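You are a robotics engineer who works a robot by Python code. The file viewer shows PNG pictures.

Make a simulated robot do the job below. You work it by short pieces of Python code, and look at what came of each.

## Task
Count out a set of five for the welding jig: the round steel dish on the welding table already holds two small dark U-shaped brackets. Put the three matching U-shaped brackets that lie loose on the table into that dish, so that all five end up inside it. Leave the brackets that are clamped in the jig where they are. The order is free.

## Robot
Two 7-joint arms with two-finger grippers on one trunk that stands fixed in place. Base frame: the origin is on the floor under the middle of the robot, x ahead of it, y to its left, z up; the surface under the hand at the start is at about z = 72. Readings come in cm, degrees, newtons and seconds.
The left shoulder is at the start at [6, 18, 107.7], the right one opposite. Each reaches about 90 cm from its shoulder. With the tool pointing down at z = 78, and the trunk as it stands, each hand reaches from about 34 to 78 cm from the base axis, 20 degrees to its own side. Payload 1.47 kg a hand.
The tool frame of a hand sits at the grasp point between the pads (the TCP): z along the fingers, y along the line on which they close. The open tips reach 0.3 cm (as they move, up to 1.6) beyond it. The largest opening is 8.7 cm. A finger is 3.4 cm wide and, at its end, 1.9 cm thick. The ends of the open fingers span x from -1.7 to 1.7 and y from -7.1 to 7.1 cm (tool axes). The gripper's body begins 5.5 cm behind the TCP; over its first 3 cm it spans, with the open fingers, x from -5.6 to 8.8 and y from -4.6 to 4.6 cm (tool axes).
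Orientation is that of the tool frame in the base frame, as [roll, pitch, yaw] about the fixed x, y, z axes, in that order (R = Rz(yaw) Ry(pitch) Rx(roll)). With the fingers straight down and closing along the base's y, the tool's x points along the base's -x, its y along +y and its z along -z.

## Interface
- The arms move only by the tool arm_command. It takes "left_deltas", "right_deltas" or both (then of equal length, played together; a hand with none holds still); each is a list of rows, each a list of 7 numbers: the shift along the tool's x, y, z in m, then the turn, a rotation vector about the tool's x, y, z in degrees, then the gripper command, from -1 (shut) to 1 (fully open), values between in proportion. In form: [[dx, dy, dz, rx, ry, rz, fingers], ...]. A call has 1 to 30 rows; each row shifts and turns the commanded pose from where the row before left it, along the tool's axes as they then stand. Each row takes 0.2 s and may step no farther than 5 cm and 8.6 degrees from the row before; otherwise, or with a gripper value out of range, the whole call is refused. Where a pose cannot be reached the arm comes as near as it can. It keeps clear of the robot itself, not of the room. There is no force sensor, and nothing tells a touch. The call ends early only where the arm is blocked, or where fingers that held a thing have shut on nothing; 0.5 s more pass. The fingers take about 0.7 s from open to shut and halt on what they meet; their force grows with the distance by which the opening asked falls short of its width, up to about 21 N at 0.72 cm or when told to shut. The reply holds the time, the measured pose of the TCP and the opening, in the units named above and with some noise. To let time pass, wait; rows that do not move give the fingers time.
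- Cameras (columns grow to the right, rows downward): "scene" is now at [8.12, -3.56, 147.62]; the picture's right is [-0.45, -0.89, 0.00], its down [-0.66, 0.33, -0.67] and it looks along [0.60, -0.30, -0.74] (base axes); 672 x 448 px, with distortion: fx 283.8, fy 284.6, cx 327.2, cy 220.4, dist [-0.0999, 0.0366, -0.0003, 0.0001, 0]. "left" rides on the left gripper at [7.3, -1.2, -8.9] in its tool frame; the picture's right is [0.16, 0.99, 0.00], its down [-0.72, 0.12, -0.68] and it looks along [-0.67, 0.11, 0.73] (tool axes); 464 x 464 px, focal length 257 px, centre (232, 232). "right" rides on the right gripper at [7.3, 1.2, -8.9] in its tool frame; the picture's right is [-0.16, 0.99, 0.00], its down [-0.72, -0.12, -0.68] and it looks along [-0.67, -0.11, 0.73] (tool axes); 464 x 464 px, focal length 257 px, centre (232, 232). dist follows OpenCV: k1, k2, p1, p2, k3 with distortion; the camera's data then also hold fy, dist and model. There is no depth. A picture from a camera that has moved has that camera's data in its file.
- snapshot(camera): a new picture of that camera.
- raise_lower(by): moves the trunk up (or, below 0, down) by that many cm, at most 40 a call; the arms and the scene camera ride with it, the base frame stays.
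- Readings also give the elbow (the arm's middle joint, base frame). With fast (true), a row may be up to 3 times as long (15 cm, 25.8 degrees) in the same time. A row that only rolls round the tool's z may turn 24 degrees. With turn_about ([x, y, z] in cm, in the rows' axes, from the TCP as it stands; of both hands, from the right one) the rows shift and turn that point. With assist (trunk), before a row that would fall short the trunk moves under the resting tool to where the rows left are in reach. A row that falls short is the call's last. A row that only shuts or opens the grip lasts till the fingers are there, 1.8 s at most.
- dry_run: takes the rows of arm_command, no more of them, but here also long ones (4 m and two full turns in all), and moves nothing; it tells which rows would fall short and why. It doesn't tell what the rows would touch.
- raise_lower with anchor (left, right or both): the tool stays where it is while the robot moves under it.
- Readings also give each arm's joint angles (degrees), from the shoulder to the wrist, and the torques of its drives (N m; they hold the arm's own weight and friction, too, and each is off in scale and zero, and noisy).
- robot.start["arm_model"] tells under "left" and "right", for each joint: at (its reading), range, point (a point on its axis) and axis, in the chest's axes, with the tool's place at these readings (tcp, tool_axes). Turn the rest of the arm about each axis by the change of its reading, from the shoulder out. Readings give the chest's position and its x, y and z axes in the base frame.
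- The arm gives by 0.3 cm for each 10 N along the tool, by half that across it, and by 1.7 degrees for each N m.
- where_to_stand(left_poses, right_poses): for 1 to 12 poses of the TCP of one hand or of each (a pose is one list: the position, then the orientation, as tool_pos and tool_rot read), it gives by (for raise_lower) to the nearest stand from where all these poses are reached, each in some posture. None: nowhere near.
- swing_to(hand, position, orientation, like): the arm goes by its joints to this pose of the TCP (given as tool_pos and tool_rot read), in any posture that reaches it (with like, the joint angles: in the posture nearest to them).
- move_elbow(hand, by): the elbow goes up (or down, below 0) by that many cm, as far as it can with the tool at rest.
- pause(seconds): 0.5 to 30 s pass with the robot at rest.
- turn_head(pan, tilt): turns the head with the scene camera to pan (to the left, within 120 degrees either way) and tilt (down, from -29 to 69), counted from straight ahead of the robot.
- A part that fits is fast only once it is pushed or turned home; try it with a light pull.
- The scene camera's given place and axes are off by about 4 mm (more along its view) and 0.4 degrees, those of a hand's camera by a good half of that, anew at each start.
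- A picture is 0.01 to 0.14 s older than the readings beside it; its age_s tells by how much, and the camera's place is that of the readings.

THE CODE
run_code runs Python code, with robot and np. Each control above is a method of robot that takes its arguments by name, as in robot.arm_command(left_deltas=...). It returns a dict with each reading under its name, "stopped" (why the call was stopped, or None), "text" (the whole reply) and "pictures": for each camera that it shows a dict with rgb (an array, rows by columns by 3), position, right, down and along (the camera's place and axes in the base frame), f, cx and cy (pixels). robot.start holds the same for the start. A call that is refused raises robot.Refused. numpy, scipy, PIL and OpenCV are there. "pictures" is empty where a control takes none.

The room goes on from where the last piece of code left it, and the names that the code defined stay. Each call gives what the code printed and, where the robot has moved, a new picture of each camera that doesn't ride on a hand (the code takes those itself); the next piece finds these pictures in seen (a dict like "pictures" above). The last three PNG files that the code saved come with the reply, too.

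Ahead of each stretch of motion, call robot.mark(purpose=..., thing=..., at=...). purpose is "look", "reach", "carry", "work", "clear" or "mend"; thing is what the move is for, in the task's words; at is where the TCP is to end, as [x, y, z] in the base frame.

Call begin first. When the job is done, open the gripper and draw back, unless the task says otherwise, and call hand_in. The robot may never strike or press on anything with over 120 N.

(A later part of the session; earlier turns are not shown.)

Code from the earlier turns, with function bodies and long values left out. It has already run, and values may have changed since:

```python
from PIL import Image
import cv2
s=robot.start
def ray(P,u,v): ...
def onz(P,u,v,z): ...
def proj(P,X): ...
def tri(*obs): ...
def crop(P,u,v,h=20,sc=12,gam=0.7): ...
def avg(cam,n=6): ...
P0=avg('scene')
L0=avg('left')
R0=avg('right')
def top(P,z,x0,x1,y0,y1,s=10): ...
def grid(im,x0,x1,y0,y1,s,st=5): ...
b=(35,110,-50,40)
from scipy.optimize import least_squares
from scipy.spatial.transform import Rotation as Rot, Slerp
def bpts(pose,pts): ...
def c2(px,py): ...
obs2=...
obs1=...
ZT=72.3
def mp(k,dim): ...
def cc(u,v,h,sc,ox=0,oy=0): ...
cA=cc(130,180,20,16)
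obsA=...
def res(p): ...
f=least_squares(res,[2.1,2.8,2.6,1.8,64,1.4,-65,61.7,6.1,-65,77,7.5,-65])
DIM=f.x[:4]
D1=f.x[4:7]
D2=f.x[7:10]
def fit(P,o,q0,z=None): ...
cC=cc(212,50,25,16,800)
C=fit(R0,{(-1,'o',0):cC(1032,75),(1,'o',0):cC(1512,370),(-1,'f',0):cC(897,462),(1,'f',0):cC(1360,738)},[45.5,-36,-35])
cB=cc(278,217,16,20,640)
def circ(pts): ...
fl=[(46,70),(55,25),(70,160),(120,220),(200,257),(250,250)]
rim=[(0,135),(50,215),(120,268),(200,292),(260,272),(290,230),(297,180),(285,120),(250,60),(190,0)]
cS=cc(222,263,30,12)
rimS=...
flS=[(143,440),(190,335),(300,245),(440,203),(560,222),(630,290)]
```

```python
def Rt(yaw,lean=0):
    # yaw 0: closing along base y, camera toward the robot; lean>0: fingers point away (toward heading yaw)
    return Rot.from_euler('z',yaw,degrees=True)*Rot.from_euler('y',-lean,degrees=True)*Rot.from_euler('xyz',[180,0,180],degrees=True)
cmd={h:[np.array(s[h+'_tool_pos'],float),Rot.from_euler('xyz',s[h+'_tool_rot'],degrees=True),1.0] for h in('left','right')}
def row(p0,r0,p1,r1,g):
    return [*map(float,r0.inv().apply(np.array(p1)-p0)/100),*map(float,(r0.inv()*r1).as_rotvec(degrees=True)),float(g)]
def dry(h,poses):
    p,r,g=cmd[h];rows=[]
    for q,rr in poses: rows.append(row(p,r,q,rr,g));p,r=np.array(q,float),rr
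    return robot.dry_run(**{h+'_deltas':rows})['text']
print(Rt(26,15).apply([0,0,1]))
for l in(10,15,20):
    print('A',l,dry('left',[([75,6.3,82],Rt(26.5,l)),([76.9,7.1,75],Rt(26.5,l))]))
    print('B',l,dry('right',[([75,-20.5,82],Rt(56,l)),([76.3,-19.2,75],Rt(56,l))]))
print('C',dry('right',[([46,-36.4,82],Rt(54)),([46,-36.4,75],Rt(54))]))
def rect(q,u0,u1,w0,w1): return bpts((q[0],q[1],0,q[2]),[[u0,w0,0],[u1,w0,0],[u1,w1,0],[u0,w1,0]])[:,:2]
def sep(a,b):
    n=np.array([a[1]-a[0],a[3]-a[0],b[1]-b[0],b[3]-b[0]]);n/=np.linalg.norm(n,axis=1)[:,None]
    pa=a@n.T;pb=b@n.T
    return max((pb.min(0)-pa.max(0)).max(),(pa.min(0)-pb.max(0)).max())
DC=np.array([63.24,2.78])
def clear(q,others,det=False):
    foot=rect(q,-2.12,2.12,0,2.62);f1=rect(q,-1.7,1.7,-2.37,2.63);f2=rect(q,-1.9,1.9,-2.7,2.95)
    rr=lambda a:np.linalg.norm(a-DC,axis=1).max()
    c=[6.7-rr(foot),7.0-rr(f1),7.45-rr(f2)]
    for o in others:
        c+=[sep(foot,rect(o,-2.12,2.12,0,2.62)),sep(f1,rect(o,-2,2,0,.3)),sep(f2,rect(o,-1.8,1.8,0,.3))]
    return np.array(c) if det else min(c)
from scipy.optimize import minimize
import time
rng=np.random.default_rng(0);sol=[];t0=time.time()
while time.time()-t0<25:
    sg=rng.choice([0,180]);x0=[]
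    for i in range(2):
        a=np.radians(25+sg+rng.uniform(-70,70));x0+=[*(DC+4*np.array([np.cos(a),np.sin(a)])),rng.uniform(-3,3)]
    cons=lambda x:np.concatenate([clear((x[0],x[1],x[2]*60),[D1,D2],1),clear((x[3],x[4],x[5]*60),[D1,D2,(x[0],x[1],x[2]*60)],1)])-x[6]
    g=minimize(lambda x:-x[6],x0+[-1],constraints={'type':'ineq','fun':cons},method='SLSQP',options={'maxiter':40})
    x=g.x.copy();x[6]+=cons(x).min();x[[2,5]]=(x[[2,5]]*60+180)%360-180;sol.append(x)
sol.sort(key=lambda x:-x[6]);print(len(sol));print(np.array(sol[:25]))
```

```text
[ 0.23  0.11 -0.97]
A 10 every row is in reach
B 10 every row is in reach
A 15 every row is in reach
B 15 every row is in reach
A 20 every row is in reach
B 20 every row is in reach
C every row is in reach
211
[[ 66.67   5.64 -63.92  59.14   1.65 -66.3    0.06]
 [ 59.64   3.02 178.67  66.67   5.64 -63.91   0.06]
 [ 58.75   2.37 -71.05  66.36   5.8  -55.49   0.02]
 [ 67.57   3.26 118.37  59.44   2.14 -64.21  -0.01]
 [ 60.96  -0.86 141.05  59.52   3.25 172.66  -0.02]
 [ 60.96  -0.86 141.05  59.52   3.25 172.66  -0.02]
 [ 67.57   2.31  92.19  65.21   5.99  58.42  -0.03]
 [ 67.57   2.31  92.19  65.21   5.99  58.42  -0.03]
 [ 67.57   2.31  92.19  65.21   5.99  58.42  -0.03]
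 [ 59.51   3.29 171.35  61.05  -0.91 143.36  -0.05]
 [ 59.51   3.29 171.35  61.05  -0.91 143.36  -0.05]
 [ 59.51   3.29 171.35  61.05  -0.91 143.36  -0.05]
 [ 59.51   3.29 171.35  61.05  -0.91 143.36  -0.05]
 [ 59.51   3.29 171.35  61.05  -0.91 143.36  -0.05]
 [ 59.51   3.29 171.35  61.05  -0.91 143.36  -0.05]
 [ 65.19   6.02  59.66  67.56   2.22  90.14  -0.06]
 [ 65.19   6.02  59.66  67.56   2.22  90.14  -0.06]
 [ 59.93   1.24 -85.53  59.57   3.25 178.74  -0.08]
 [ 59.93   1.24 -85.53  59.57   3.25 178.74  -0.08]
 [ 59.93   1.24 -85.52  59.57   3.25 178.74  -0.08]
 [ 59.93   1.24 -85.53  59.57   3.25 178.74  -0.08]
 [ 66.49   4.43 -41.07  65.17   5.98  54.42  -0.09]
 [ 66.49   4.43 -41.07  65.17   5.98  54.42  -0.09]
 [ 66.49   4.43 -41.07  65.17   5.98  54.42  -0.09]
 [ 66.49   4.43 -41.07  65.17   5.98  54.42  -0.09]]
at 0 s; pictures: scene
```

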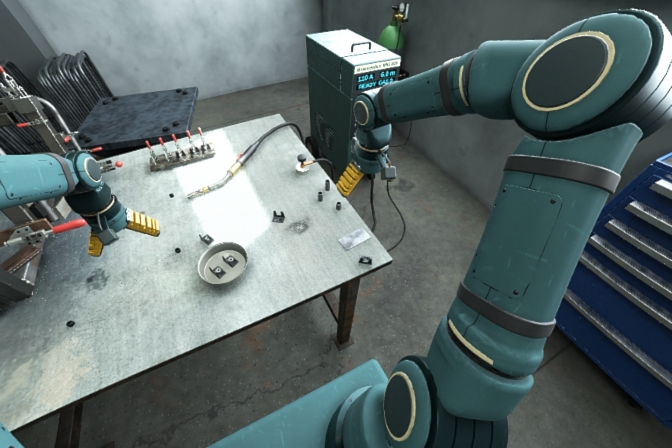

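```python
for l in(0,4,7):
    print('A',l,dry('left',[([76,6.8,81],Rt(26.5,l)),([76.9,7.1,75],Rt(26.5,l))]))
    print('B',l,dry('right',[([76,-19.5,81],Rt(56,l)),([76.3,-19.2,75],Rt(56,l))]))
def gop(cm): return 2*cm/8.7-1
def plan(h,pts,r1=None,g1=None,v=3.5,w=7.0,gwin=(0,1),rwin=(0,1),nmin=2):
    # Bezier-free: smooth spline through the points, eased at both ends
    from scipy.interpolate import PchipInterpolator
    p0,r0,g0=cmd[h];r1=r0 if r1 is None else r1;g1=g0 if g1 is None else g1
    P=np.vstack([p0,pts]).astype(float);d=np.r_[0,np.cumsum(np.linalg.norm(np.diff(P,axis=0),axis=1)+1e-6)]
    sp=PchipInterpolator(d/d[-1],P);sl=Slerp([0,1],Rot.concatenate([r0,r1]))
    for n in range(nmin,31):
        t=np.arange(1,n+1)/n;e=0.35*t+0.65*(3*t*t-2*t**3)
        ps=sp(e);rs=sl(np.clip((e-rwin[0])/(rwin[1]-rwin[0]),0,1));gs=g0+(g1-g0)*np.clip((t-gwin[0])/(gwin[1]-gwin[0]),0,1)
        rows=[];p,r=p0,r0
        for i in range(n): rows.append(row(p,r,ps[i],rs[i],gs[i]));p,r=ps[i],rs[i]
        a=np.array(rows)
        if np.linalg.norm(a[:,:3],axis=1).max()*100<=v and np.linalg.norm(a[:,3:6],axis=1).max()<=w: break
    return rows,[P[-1].copy(),r1,g1]
def show(o,h): print(o['stopped'],'t',o['time_s'],o[h+'_tool_pos'],o[h+'_tool_rot'],'open',o[h+'_opening'],'cmd',cmd[h][0],'joints',o[h+'_joint angles'],'tq',o[h+'_joint torques'],'chest',o['chest position'])
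def go(h,*a,**k):
    rows,end=plan(h,*a,**k);o=robot.arm_command(**{h+'_deltas':rows});cmd[h]=end;show(o,h);return o
gC=bpts((C[0],C[1],ZT,C[2]),[0,.13,0])[0]
robot.mark(purpose='reach',thing='loose U-shaped bracket near the table corner',at=[gC[0],gC[1],74.8])
o=go('right',[[gC[0],gC[1],80.5]],Rt(C[2]+90),gop(2.4))
R1=avg('right',4)
Image.fromarray(R1['rgb']).resize((1160,1160),Image.BICUBIC).save('r.png')
```

```text
A 0 left hand would fall short: row 1, 2 (row 1: the arm is stretched; short by 1.0 cm and 1.0 degrees; no clear posture reaches the last pose from here; it does with the tool turned by [-10.0, -28.0, 0.0] degrees about the base axes; with assist the robot looks for a place from which the rows are in reach)
B 0 right hand would fall short: row 2 (row 2: the arm is stretched; short by 5.0 cm and 0.0 degrees; no clear posture reaches the last pose from here; it does with the tool turned by [-17.0, -25.0, 0.0] degrees about the base axes; with assist the robot looks for a place from which the rows are in reach)
A 4 left hand would fall short: row 2 (row 2: the arm is stretched; short by 4.6 cm and 0.0 degrees; no clear posture reaches the last pose from here; it does with the tool turned by [13.0, -27.0, 0.0] degrees about the base axes; with assist the robot looks for a place from which the rows are in reach)
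B 4 right hand would fall short: row 2 (row 2: the arm is stretched; short by 1.9 cm and 0.0 degrees; the last pose is in reach with the trunk moved by -5.0 cm; with assist the robot looks for a place from which the rows are in reach)
A 7 left hand would fall short: row 2 (row 2: the arm is stretched; short by 1.9 cm and 0.0 degrees; the last pose is in reach with the trunk moved by -5.0 cm; with assist the robot looks for a place from which the rows are in reach)
B 7 every row is in reach
None t 2.6 [46.07, -36.41, 80.35] [-179.7, 0.1, -125.7] open 2.67 cmd [ 46.02 -36.41  80.5 ] joints [38.3, 38.8, 14.5, 113.4, -57.8, 32.1, -31.0] tq [-4.45, -18.64, 2.63, -3.33, 0.05, -0.07, 0.1] chest [3.03, -0.09, 107.73]
at 3 s; pictures: scene, r.png
```

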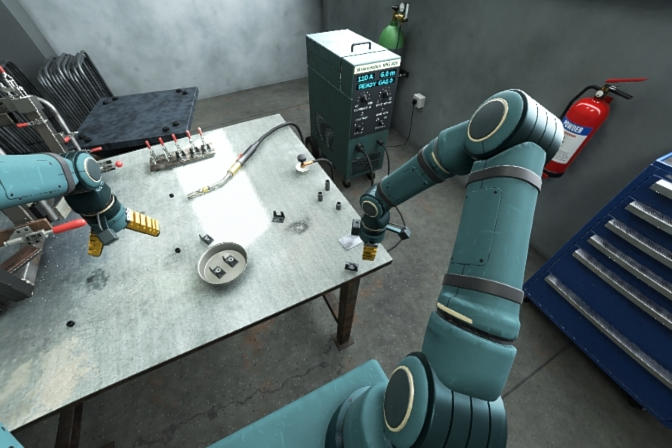

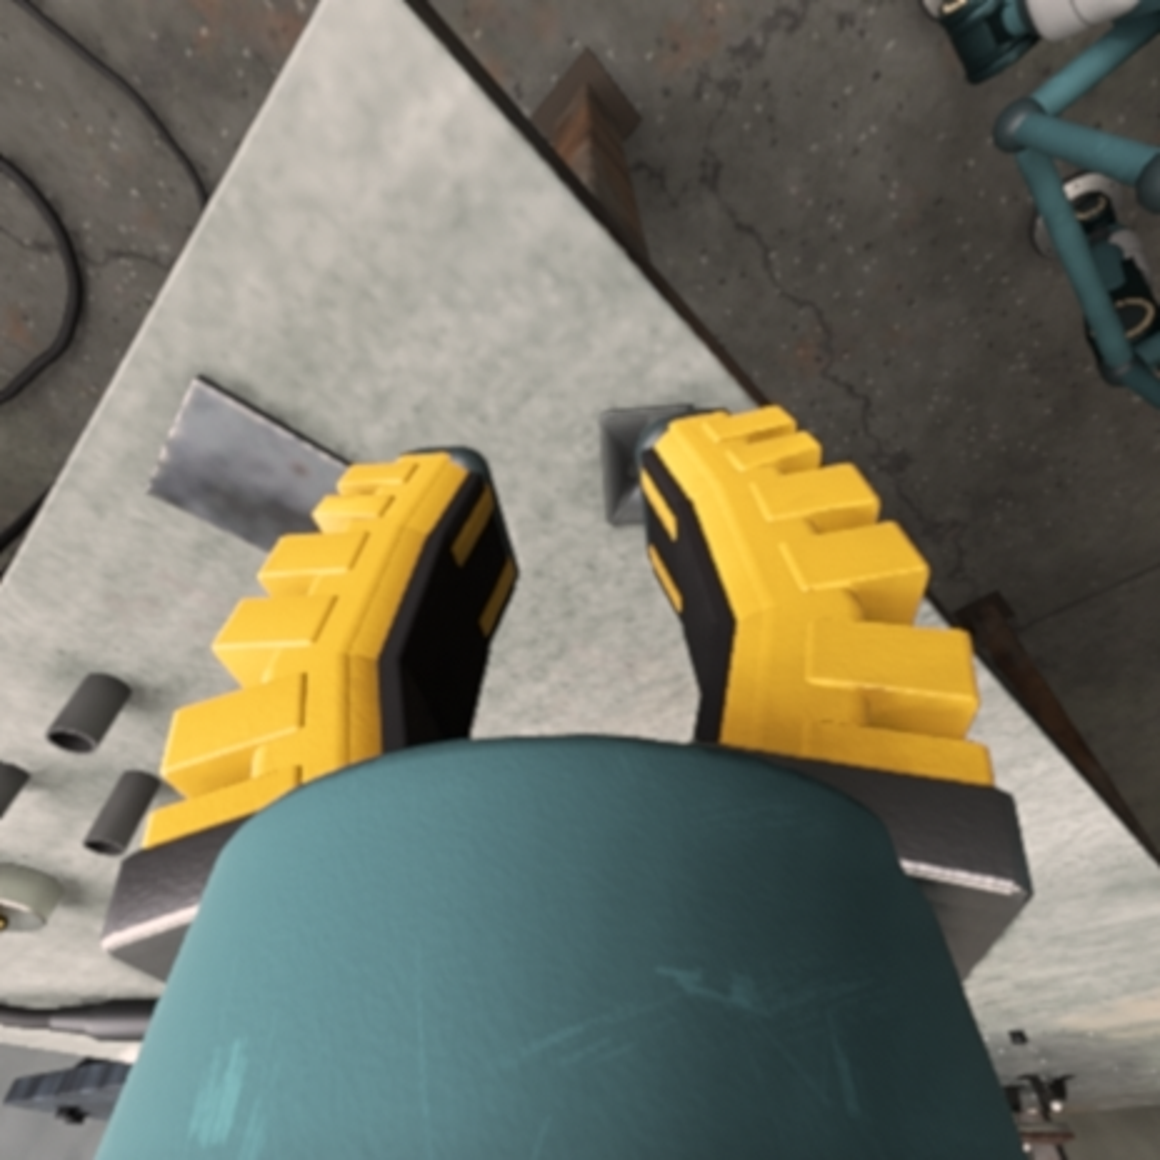

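```python
P1=avg('scene')
print('plate c1',tri((R0,358/2,233/2),(R1,197/2.5,377/2.5)))
print('plate c2',tri((R0,384/2,291/2),(R1,147/2.5,490/2.5)))
print('tube',tri((R0,444/2,425/2),(R1,73/2.5,738/2.5)))
b=(40,62,-48,-26)
Image.fromarray(np.hstack([grid(top(R0,ZT,*b,30),*b,30,5),grid(top(R1,ZT,*b,30),*b,30,5)])).save('a.png')
Image.fromarray(np.hstack([crop(P0,360,255,35,10),crop(P1,360,255,35,10)])).save('b.png')
Image.fromarray(np.hstack([crop(R1,265,185,35,10,0.8),crop(P1,351,267,14,25)])).save('c.png')
def g(im): 
    im=cv2.cvtColor(im,cv2.COLOR_RGB2GRAY).astype(np.float32);return cv2.GaussianBlur(im,(0,0),2)-cv2.GaussianBlur(im,(0,0),12)
for b in [(43.8,51,-44,-39.5),(49.5,52,-44,-37),(50,60,-46.5,-39)]:
  for z in(71.5,72,72.3,72.6,73):
    a=g(top(R0,z,b[0]-1,b[1]+1,b[2]-1,b[3]+1,20));c=g(top(R1,z,*b,20))
    m=cv2.matchTemplate(a,c,cv2.TM_CCOEFF_NORMED);_,mx,_,l=cv2.minMaxLoc(m);print(z,round(mx,3),(np.array(l)-20)/20)
```

```text
plate c1 (array([ 53.8 , -43.45,  72.74]), [np.float64(0.01), np.float64(0.01)])
plate c2 (array([ 58.25, -42.81,  73.04]), [np.float64(0.15), np.float64(0.15)])
tube (array([ 70.33, -40.21,  75.12]), [np.float64(0.07), np.float64(0.07)])
71.5 0.473 [0.1  0.45]
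72 0.535 [0.   0.25]
72.3 0.59 [-0.05  0.2 ]
72.6 0.648 [-0.1  0.1]
73 0.709 [-0.2  0. ]
71.5 0.499 [0.15 0.55]
72 0.526 [0.   0.35]
72.3 0.487 [-0.1   0.25]
72.6 0.492 [-0.2  0.1]
73 0.491 [-0.3  0. ]
71.5 0.86 [0.05 0.85]
72 0.846 [0.  0.6]
72.3 0.851 [-0.05  0.45]
72.6 0.845 [-0.05  0.3 ]
73 0.84 [-0.1  0.1]
at 3 s; pictures: a.png, b.png, c.png
```

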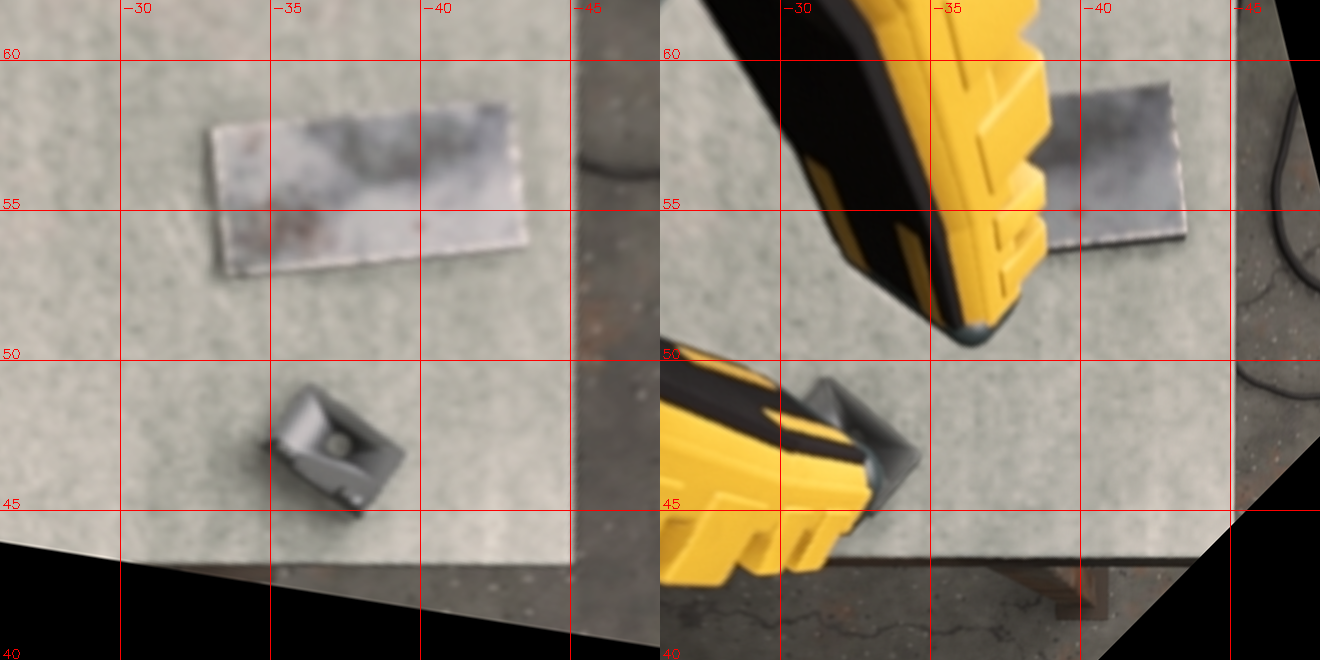

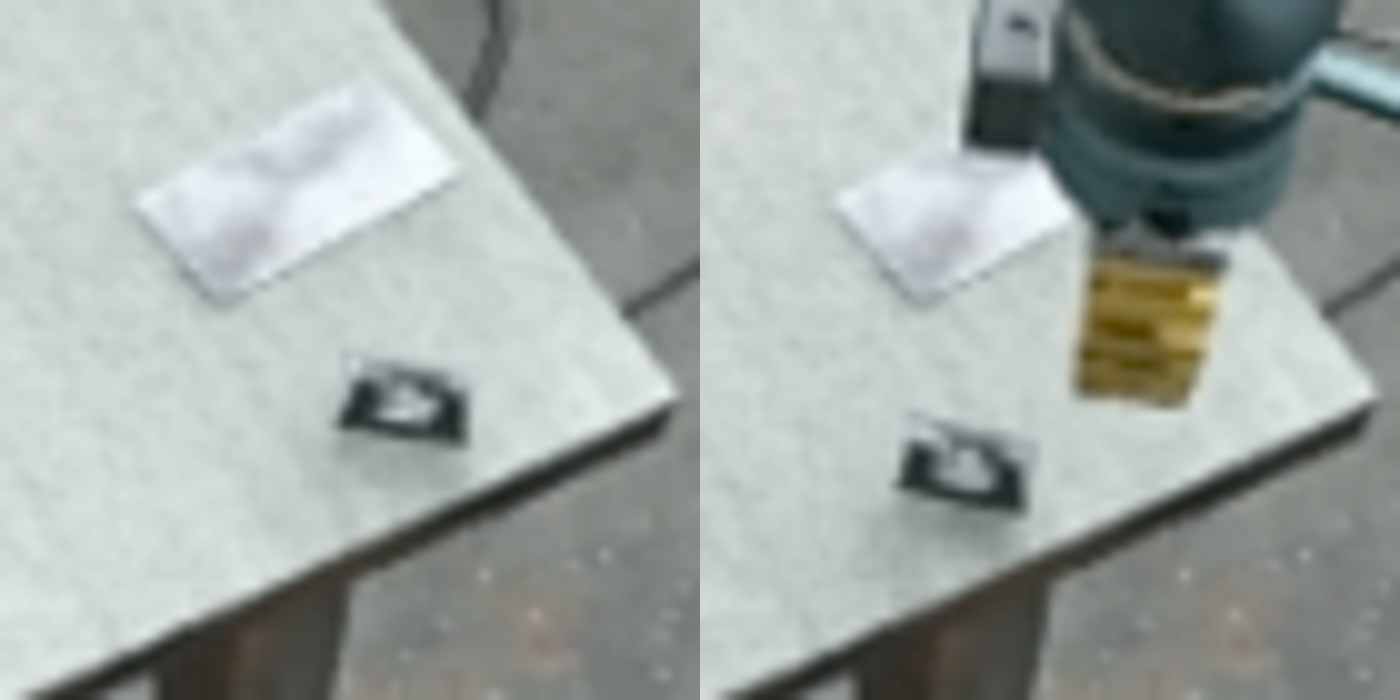

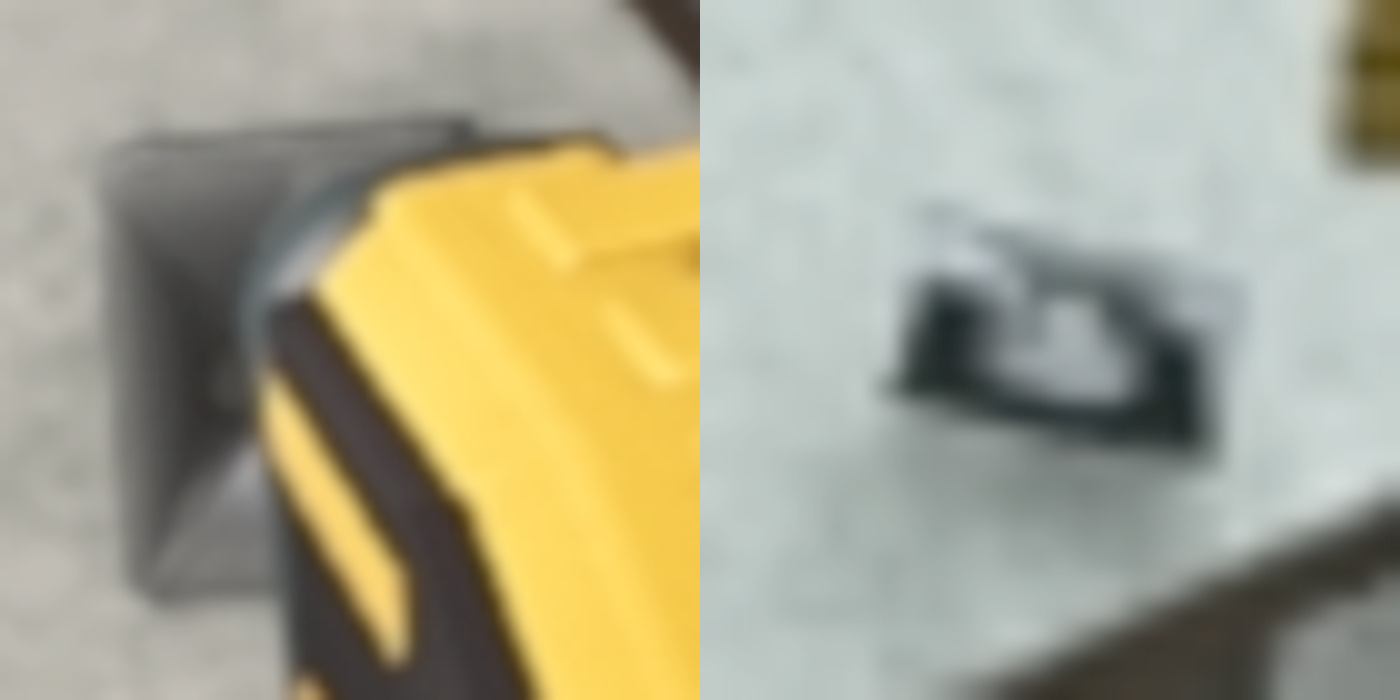

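```python
ZT=72.5
c=cc(265,185,35,10)
C=fit(R1,{(-1,'f',0):c(98,150),(-1,'o',0):c(472,116),(1,'f',0):c(135,605)},[46,-31.5,-38])
gC=bpts((C[0],C[1],ZT,C[2]),[0,.13,0])[0]
def wire(P,q,z,im,sc,org=(0,0),col=(255,0,0)):
    Lh,W,H,Th=DIM
    for pl in([[-Lh,0,0],[Lh,0,0],[Lh,W,0],[-Lh,W,0]],[[-Lh,0,0],[-Th,0,H],[-1.05,0,H],[-1.05,0,.8],[1.05,0,.8],[1.05,0,H],[Th,0,H],[Lh,0,0]]):
        uv=(proj(P,bpts((q[0],q[1],z,q[2]),pl))-org)*sc
        cv2.polylines(im,[uv.round().astype(np.int32)],True,col,1,cv2.LINE_AA)
    return im
def big(P,sc=2.5): return np.array(Image.fromarray(P['rgb']).resize((int(P['rgb'].shape[1]*sc),int(P['rgb'].shape[0]*sc)),Image.BICUBIC))
robot.mark(purpose='reach',thing='loose U-shaped bracket near the table corner',at=[gC[0],gC[1],75.0])
o=go('right',[[gC[0],gC[1]-1.0,79.3],[gC[0],gC[1],77.9]],Rt(C[2]+90),v=2)
R2=avg('right',4)
Image.fromarray(wire(R2,C,ZT,big(R2),2.5)).save('r.png')
Image.fromarray(crop(R2,225,205,45,10,0.8)).save('c.png')
```

```text
[ 46.05 -31.6  -40.56] 1.0827812608073089
None t 3.9 [46.06, -31.72, 77.75] [-179.8, 0.0, -130.4] open 2.67 cmd [ 46.15 -31.69  77.9 ] joints [29.7, 42.7, 8.8, 115.7, -63.2, 27.5, -14.9] tq [-4.55, -17.61, 2.21, -2.98, 0.09, -0.07, 0.1] chest [3.02, -0.08, 107.73]
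at 4 s; pictures: scene, r.png, c.png
```

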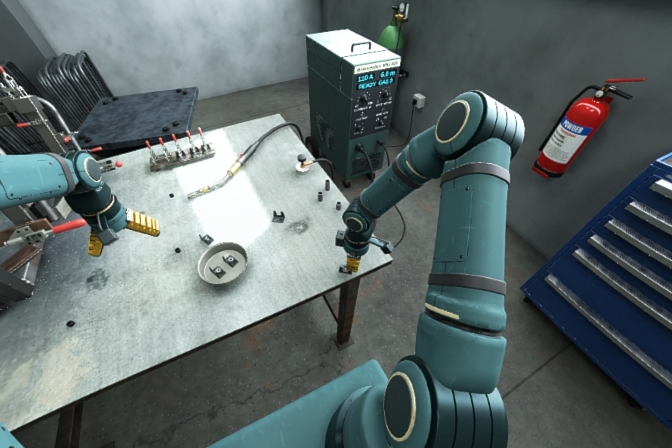

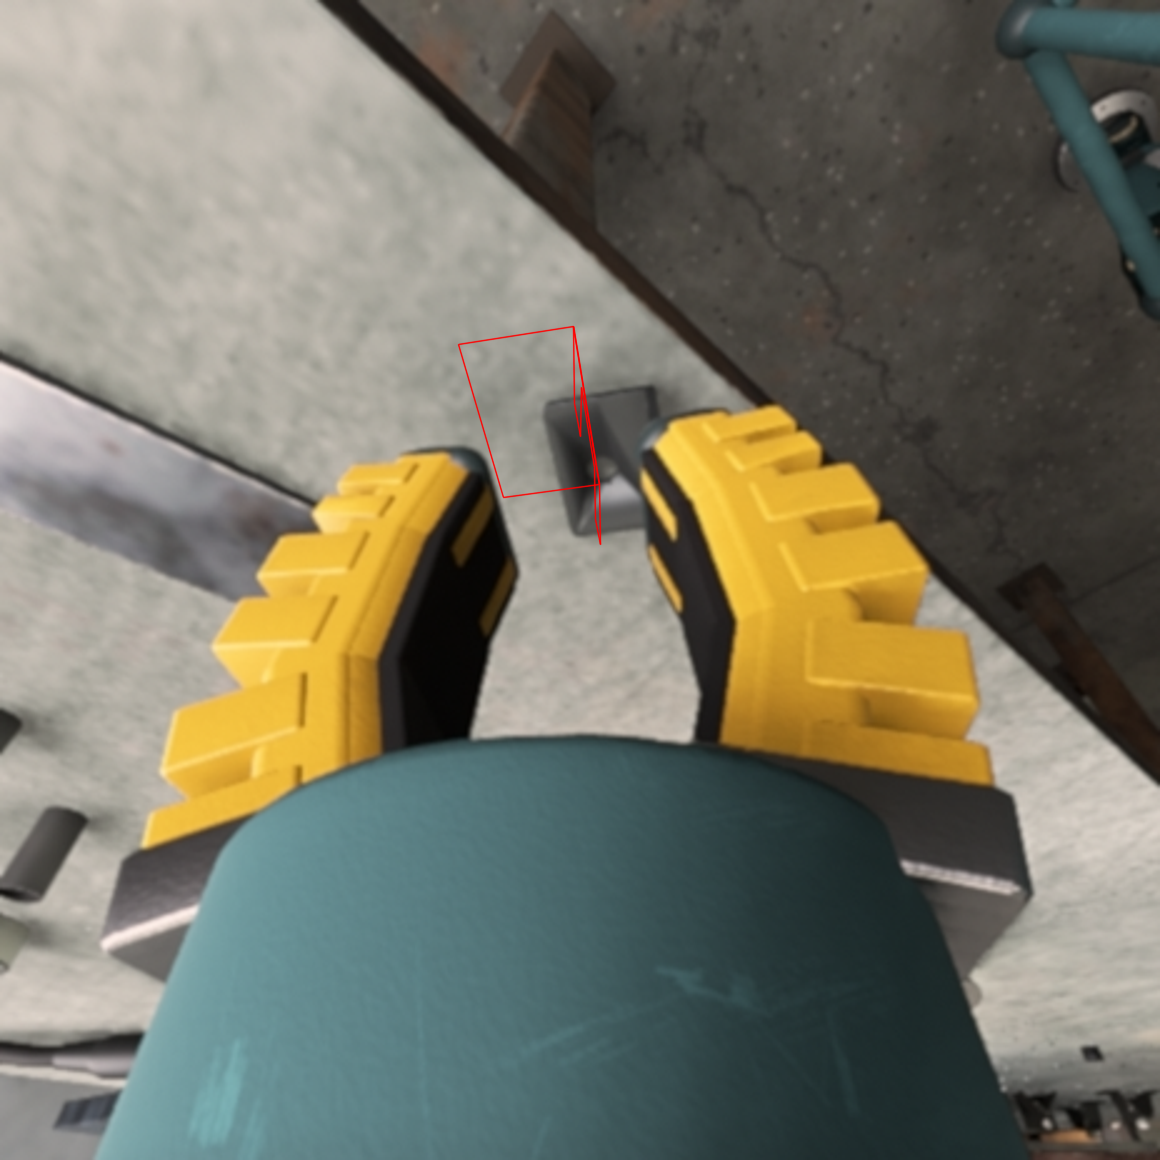

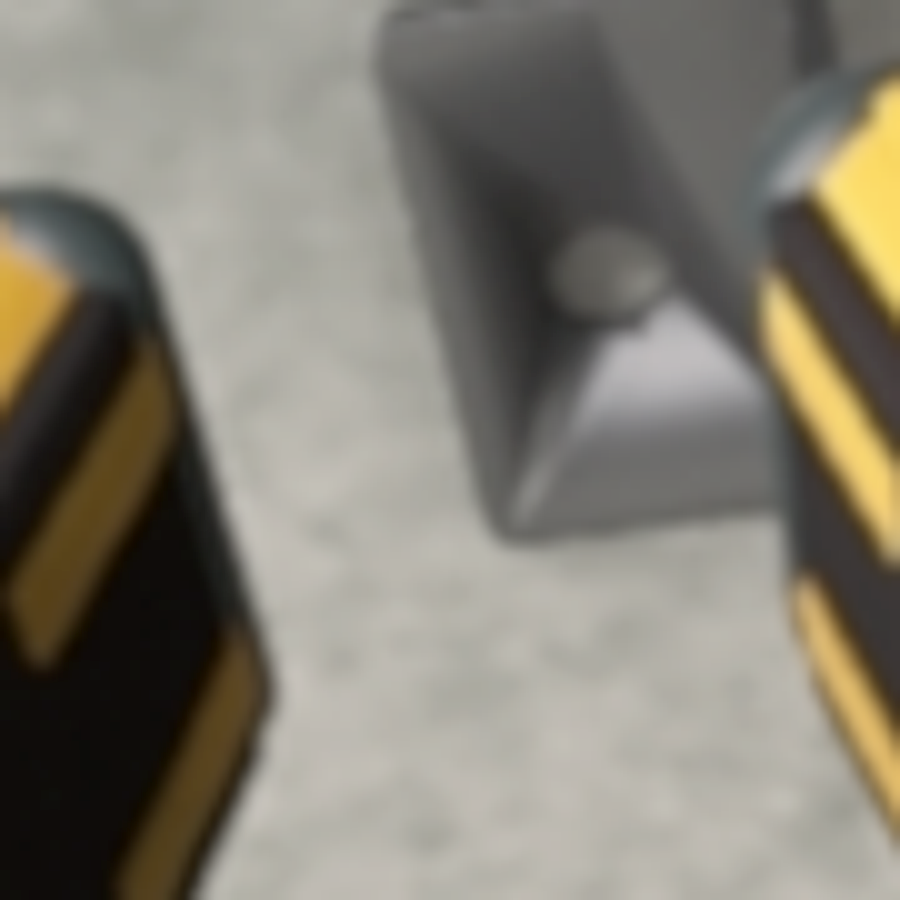

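```python
C2=fit(R2,{(-1,'f',0):(542/2.5,404/2.5),(-1,'o',0):(656/2.5,386/2.5),(1,'f',0):(573/2.5,537/2.5)},C)
P2=avg('scene',3)
o=robot.pause(seconds=0.5);print(o['time_s'])
R3=avg('right',3);P3=avg('scene',3)
Image.fromarray(np.hstack([crop(R2,245,185,60,6,.8),crop(R3,245,185,60,6,.8)])).save('r.png')
Image.fromarray(np.hstack([crop(p,345,262,30,6) for p in(P0,P1,P2,P3)])).save('b.png')
Image.fromarray(np.clip(np.abs(P3['rgb'].astype(int)-P0['rgb'])*3,0,255).astype(np.uint8)).resize((1344,896)).save('c.png')
```

```text
[ 45.87 -29.3  -41.28] 1.6894511819046159
4.4
at 4 s; pictures: scene, r.png, b.png, c.png
```

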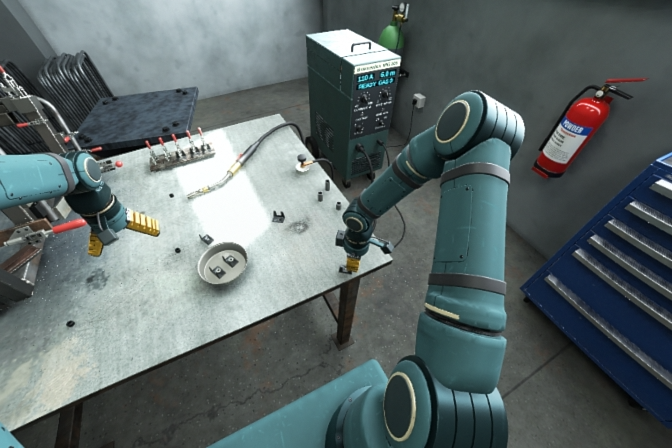

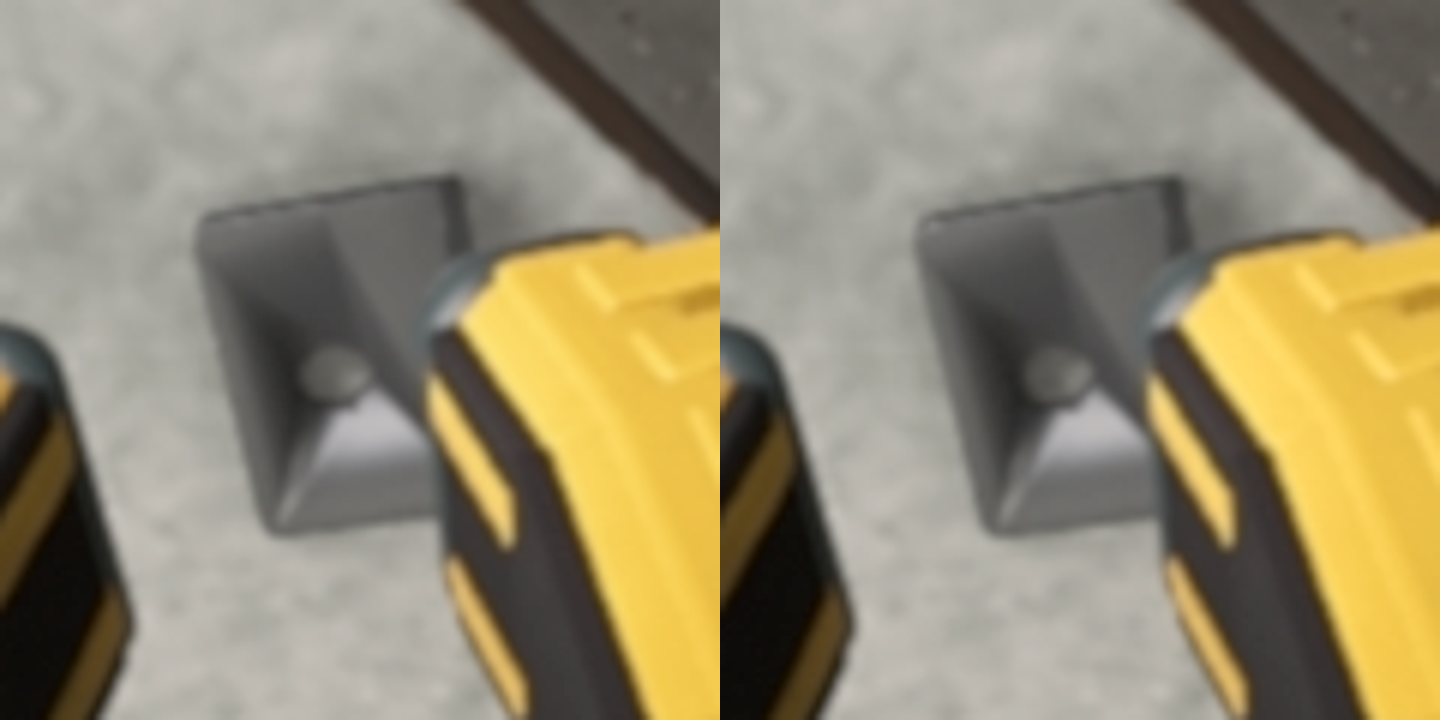

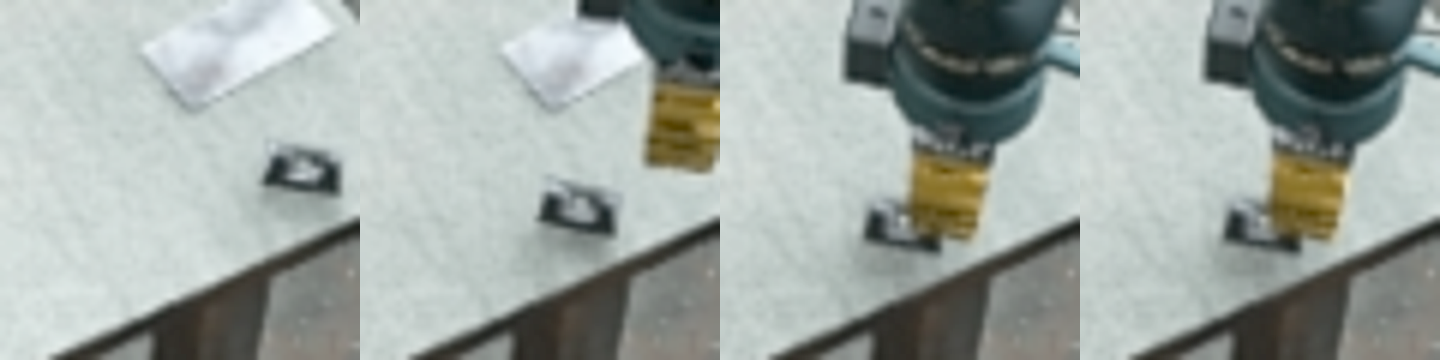

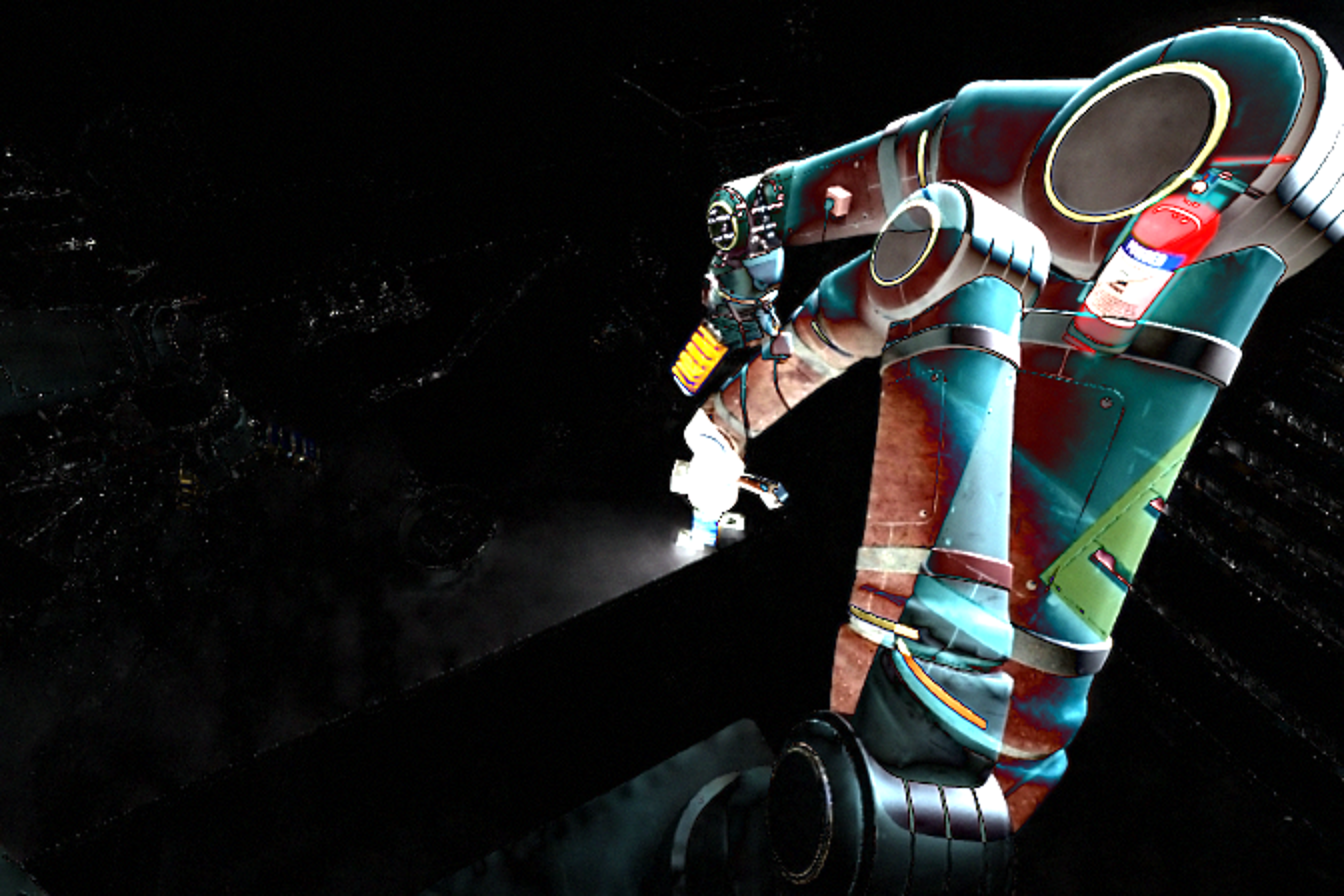

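```python
b=(44,52,-43,-38.5)
for z in(72,72.3,72.6,72.9,73.2):
    a=g(top(R1,z,b[0]-.5,b[1]+.5,b[2]-.5,b[3]+.5,40));c=g(top(R3,z,*b,40))
    m=cv2.matchTemplate(a,c,cv2.TM_CCOEFF_NORMED);_,mx,_,l=cv2.minMaxLoc(m);print(z,round(mx,3),(np.array(l)-20)/40)
RT=dict(position=np.array([7.3,1.17,-8.87]),right=np.array([-.1589,.9873,0]),down=np.array([-.7225,-.1163,-.6815]),along=np.array([-.6728,-.1082,.7318]),f=257.1,cx=232,cy=232)
def sym(P,a,b):
    q=least_squares(lambda X:np.r_[proj(P,[X[0],-X[1],X[2]])[0]-a,proj(P,X)[0]-b],[1,1,0]);return q.x,q.fun
for n,a,b in[('pad near tip corner',(483,478),(641,456)),('stripe near tip',(487,487),(641,470)),('stripe far tip',(512,565),(651,546)),('outer near tip',(402,455),(728,411)),('rib1',(352,466),(778,405)),('rib2',(327,496),(806,432)),('rib3',(279,537),(852,464)),('rib4',(243,599),(897,524))]:
    print(n,sym(RT,np.array(a)/2.5,np.array(b)/2.5))
C=C2
gC=bpts((C[0],C[1],ZT,C[2]),[0,.13,0])[0]
robot.mark(purpose='reach',thing='loose U-shaped bracket near the table corner',at=[gC[0],gC[1],75.3])
o=go('right',[[gC[0],gC[1]-.5,77.7],[gC[0],gC[1],77.0],[gC[0],gC[1],75.3]],Rt(C[2]+90),v=1.2)
R4=avg('right',4)
Image.fromarray(wire(R4,C,ZT,big(R4),2.5)).save('r.png')
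Image.fromarray(crop(R4,225,195,55,9,0.7)).save('c.png')
```

```text
72 0.167 [-0.1  0. ]
72.3 0.166 [ 0.   -0.05]
72.6 0.16 [ 0.1 -0.1]
72.9 0.145 [ 0.2  -0.15]
73.2 0.12 [ 0.3 -0.2]
pad near tip corner (array([ 1.89,  1.25, -0.37]), array([-0.01, -0.06,  0.01,  0.05]))
stripe near tip (array([ 1.71,  1.22, -0.41]), array([ 0.1 ,  0.77, -0.1 , -0.75]))
stripe far tip (array([-0.04,  1.25, -0.25]), array([-0.05, -0.41,  0.05,  0.4 ]))
outer near tip (array([2.03, 2.69, 0.41]), array([ 0.08,  0.54, -0.07, -0.51]))
rib1 (array([ 2.25,  3.36, -0.05]), array([-0.  , -0.03,  0.  ,  0.03]))
rib2 (array([ 2.19,  3.59, -0.77]), array([ 0.06,  0.42, -0.05, -0.39]))
rib3 (array([ 2.4 ,  3.83, -1.97]), array([ 0.07,  0.5 , -0.06, -0.46]))
rib4 (array([ 2.2 ,  4.06, -2.98]), array([ 0.11,  0.88, -0.1 , -0.79]))
None t 5.7 [46.0, -29.38, 75.07] [-179.9, -0.1, -130.8] open 2.67 cmd [ 45.97 -29.39  75.3 ] joints [24.9, 46.8, 4.8, 115.7, -67.6, 24.0, -6.7] tq [-4.49, -18.46, 2.35, -2.69, 0.07, -0.13, 0.06] chest [3.04, -0.08, 107.73]
at 6 s; pictures: scene, r.png, c.png
```

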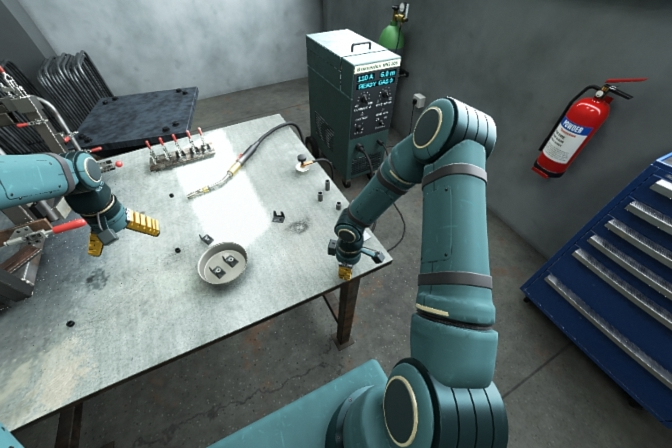

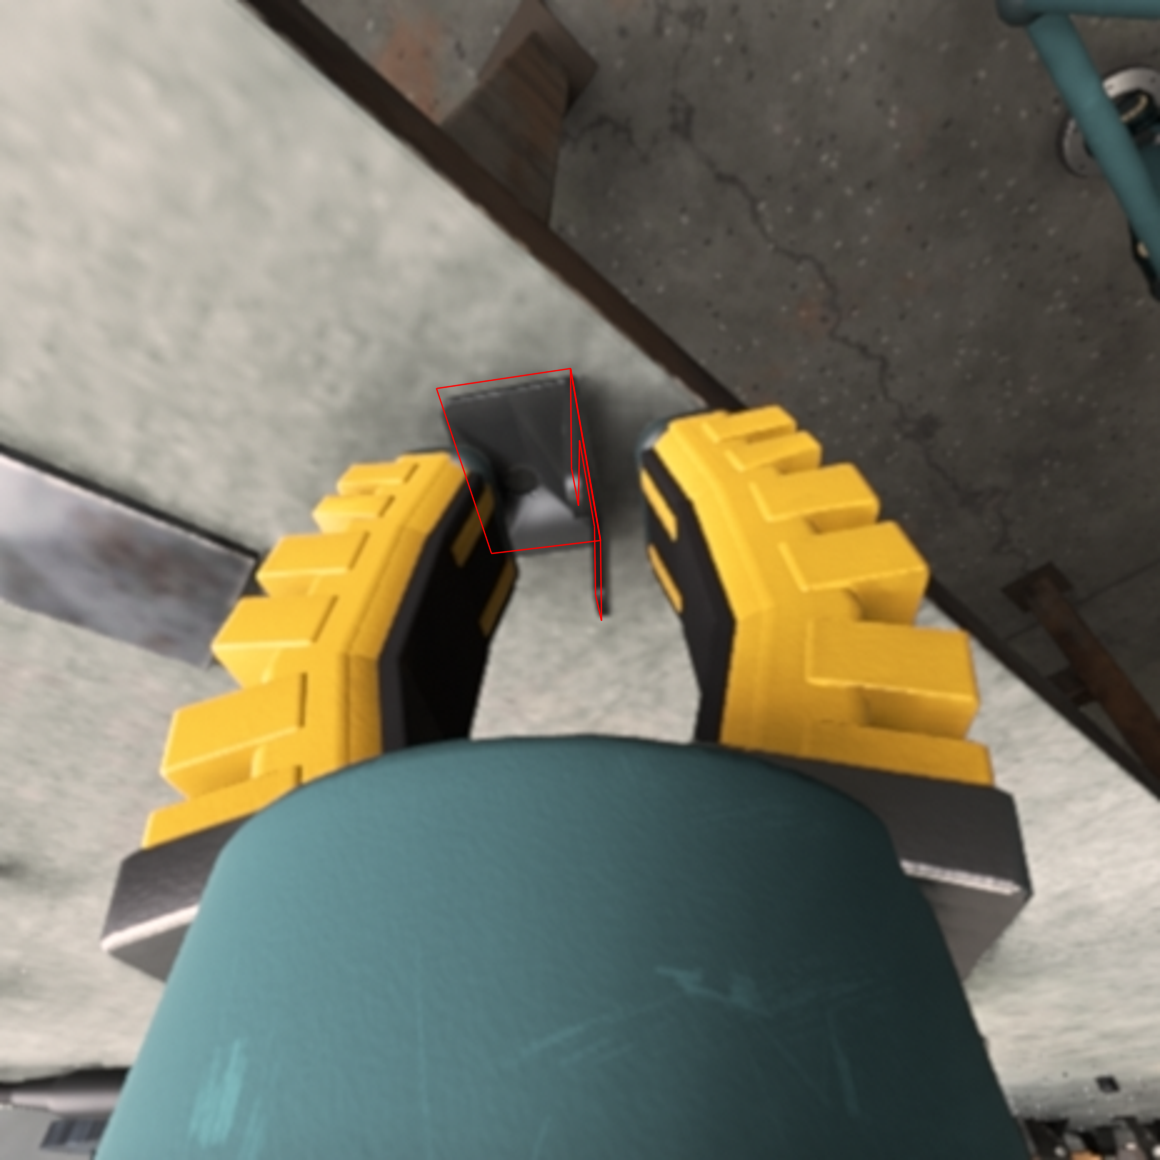

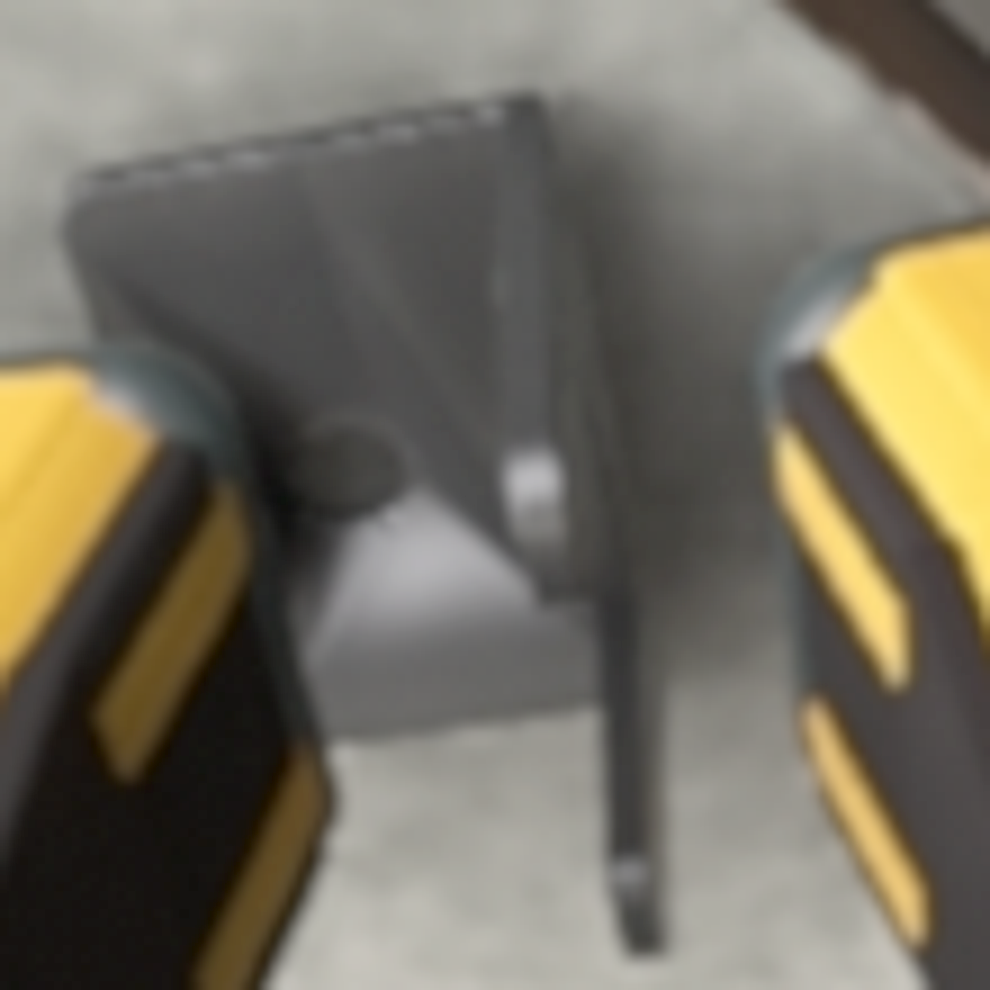

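```python
def grip(h,g):
    o=robot.arm_command(**{h+'_deltas':[[0,0,0,0,0,0,float(g)]]});cmd[h][2]=g;show(o,h);return o
o=grip('right',-1)
R5=avg('right',3)
Image.fromarray(crop(R5,225,205,70,6,0.7)).save('c.png')
def pdist(q,p):
    t=np.radians(q[2]);d=p-np.array(q[:2]);w=d@[np.cos(t),np.sin(t)]-1.31;u=d@[-np.sin(t),np.cos(t)]
    a=np.array([abs(u)-2.12,abs(w)-1.31]);return np.linalg.norm(np.maximum(a,0))+min(a.max(),0)
def shapes(q): return rect(q,-2.12,2.12,0,2.62),rect(q,-1.7,1.7,-2.3,2.56),rect(q,-1.8,1.8,-2.5,2.76)
def clear(q,others,soft=0.2):
    foot,f1,f2=shapes(q);rr=lambda a:np.linalg.norm(a-DC,axis=1)
    c=[*(6.83-rr(foot)),*(7.15-rr(f1)),*(7.5-rr(f2))]
    for i,o in enumerate(others):
        c+=[sep(foot,rect(o,-2.12,2.12,0,2.62))+soft,sep(foot,rect(o,-2.1,2.1,0,.28)),sep(f1,rect(o,-1.95,1.95,0,.28)),sep(f2,rect(o,-1.8,1.8,0,.28))]
        if i<2:c.append(pdist(q,bpts((o[0],o[1],0,o[2]),[0,1.65,0])[0,:2])-.85)
    return np.array(c)
def opt(qs,others,soft=0.2):
    n=len(qs);un=lambda x:[(x[3*i],x[3*i+1],x[3*i+2]*30) for i in range(n)]
    cons=lambda x:np.concatenate([clear(q,others+un(x)[:i],soft) for i,q in enumerate(un(x))])-x[-1]
    g_=minimize(lambda x:-x[-1],[v for q in qs for v in(q[0],q[1],q[2]/30)]+[-.5],constraints={'type':'ineq','fun':cons},method='SLSQP')
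    return np.array(un(g_.x)),round(g_.x[-1]+cons(g_.x).min(),2)
def draw(qs,others,s=40):
    im=np.full((17*s,17*s,3),255,np.uint8);T=lambda a:np.round((8.5-(np.atleast_2d(a)-DC)[:,::-1])*s).astype(np.int32)
    for r in(6.7,7.55):cv2.circle(im,(int(8.5*s),int(8.5*s)),int(r*s),(0,0,0),1)
    for q in list(others)+list(qs):
        cv2.fillPoly(im,[T(shapes(q)[0])],(170,170,170));cv2.fillPoly(im,[T(rect(q,-2.1,2.1,0,.28))],(0,0,0))
    for q in qs: cv2.polylines(im,[T(shapes(q)[2])],True,(255,120,0),1)
    return im
ims=[]
for qs in([(59.93,1.24,-85.5),(59.57,3.25,178.7),(66.67,5.64,-64)],[(60.96,-.86,141),(59.52,3.25,172.7),(66,5,-40)],[(59.3,2,-65),(67.57,2.31,92),(65.2,6,58)],[(59.3,2,-55),(66.5,4.4,-41),(65.17,6,54)]):
    q,m=opt(qs,[D1,D2]);print(q,m,[round(clear(q[i],[D1,D2]+list(q[:i])).min(),2) for i in range(3)]);ims.append(draw(q,[D1,D2],25))
Image.fromarray(np.hstack(ims)).save('a.png')
```

```text
None t 6.7 [46.0, -29.39, 75.11] [-179.8, -0.1, -131.3] open 0.02 cmd [ 45.97 -29.39  75.3 ] joints [24.8, 46.8, 4.7, 115.7, -67.6, 24.0, -6.5] tq [-3.91, -17.99, 2.51, -2.09, 0.07, -0.01, 0.01] chest [3.03, -0.08, 107.73]
[[ 59.85   1.23 -84.36]
 [ 59.52   3.3  177.39]
 [ 66.67   5.64 -64.  ]] 0.0 [np.float64(0.0), np.float64(0.0), np.float64(0.08)]
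[[ 60.88  -0.82 140.84]
 [ 59.47   3.2  173.59]
 [ 66.     5.   -39.86]] 0.07 [np.float64(0.07), np.float64(0.07), np.float64(0.07)]
[[ 59.27   2.07 -62.6 ]
 [ 67.59   2.39  92.33]
 [ 65.28   5.99  57.54]] 0.06 [np.float64(0.06), np.float64(0.06), np.float64(0.06)]
[[ 59.31   1.97 -55.98]
 [ 66.55   4.49 -42.19]
 [ 65.16   6.06  55.71]] -0.01 [np.float64(-0.01), np.float64(-0.01), np.float64(-0.01)]
at 7 s; pictures: scene, c.png, a.png
```

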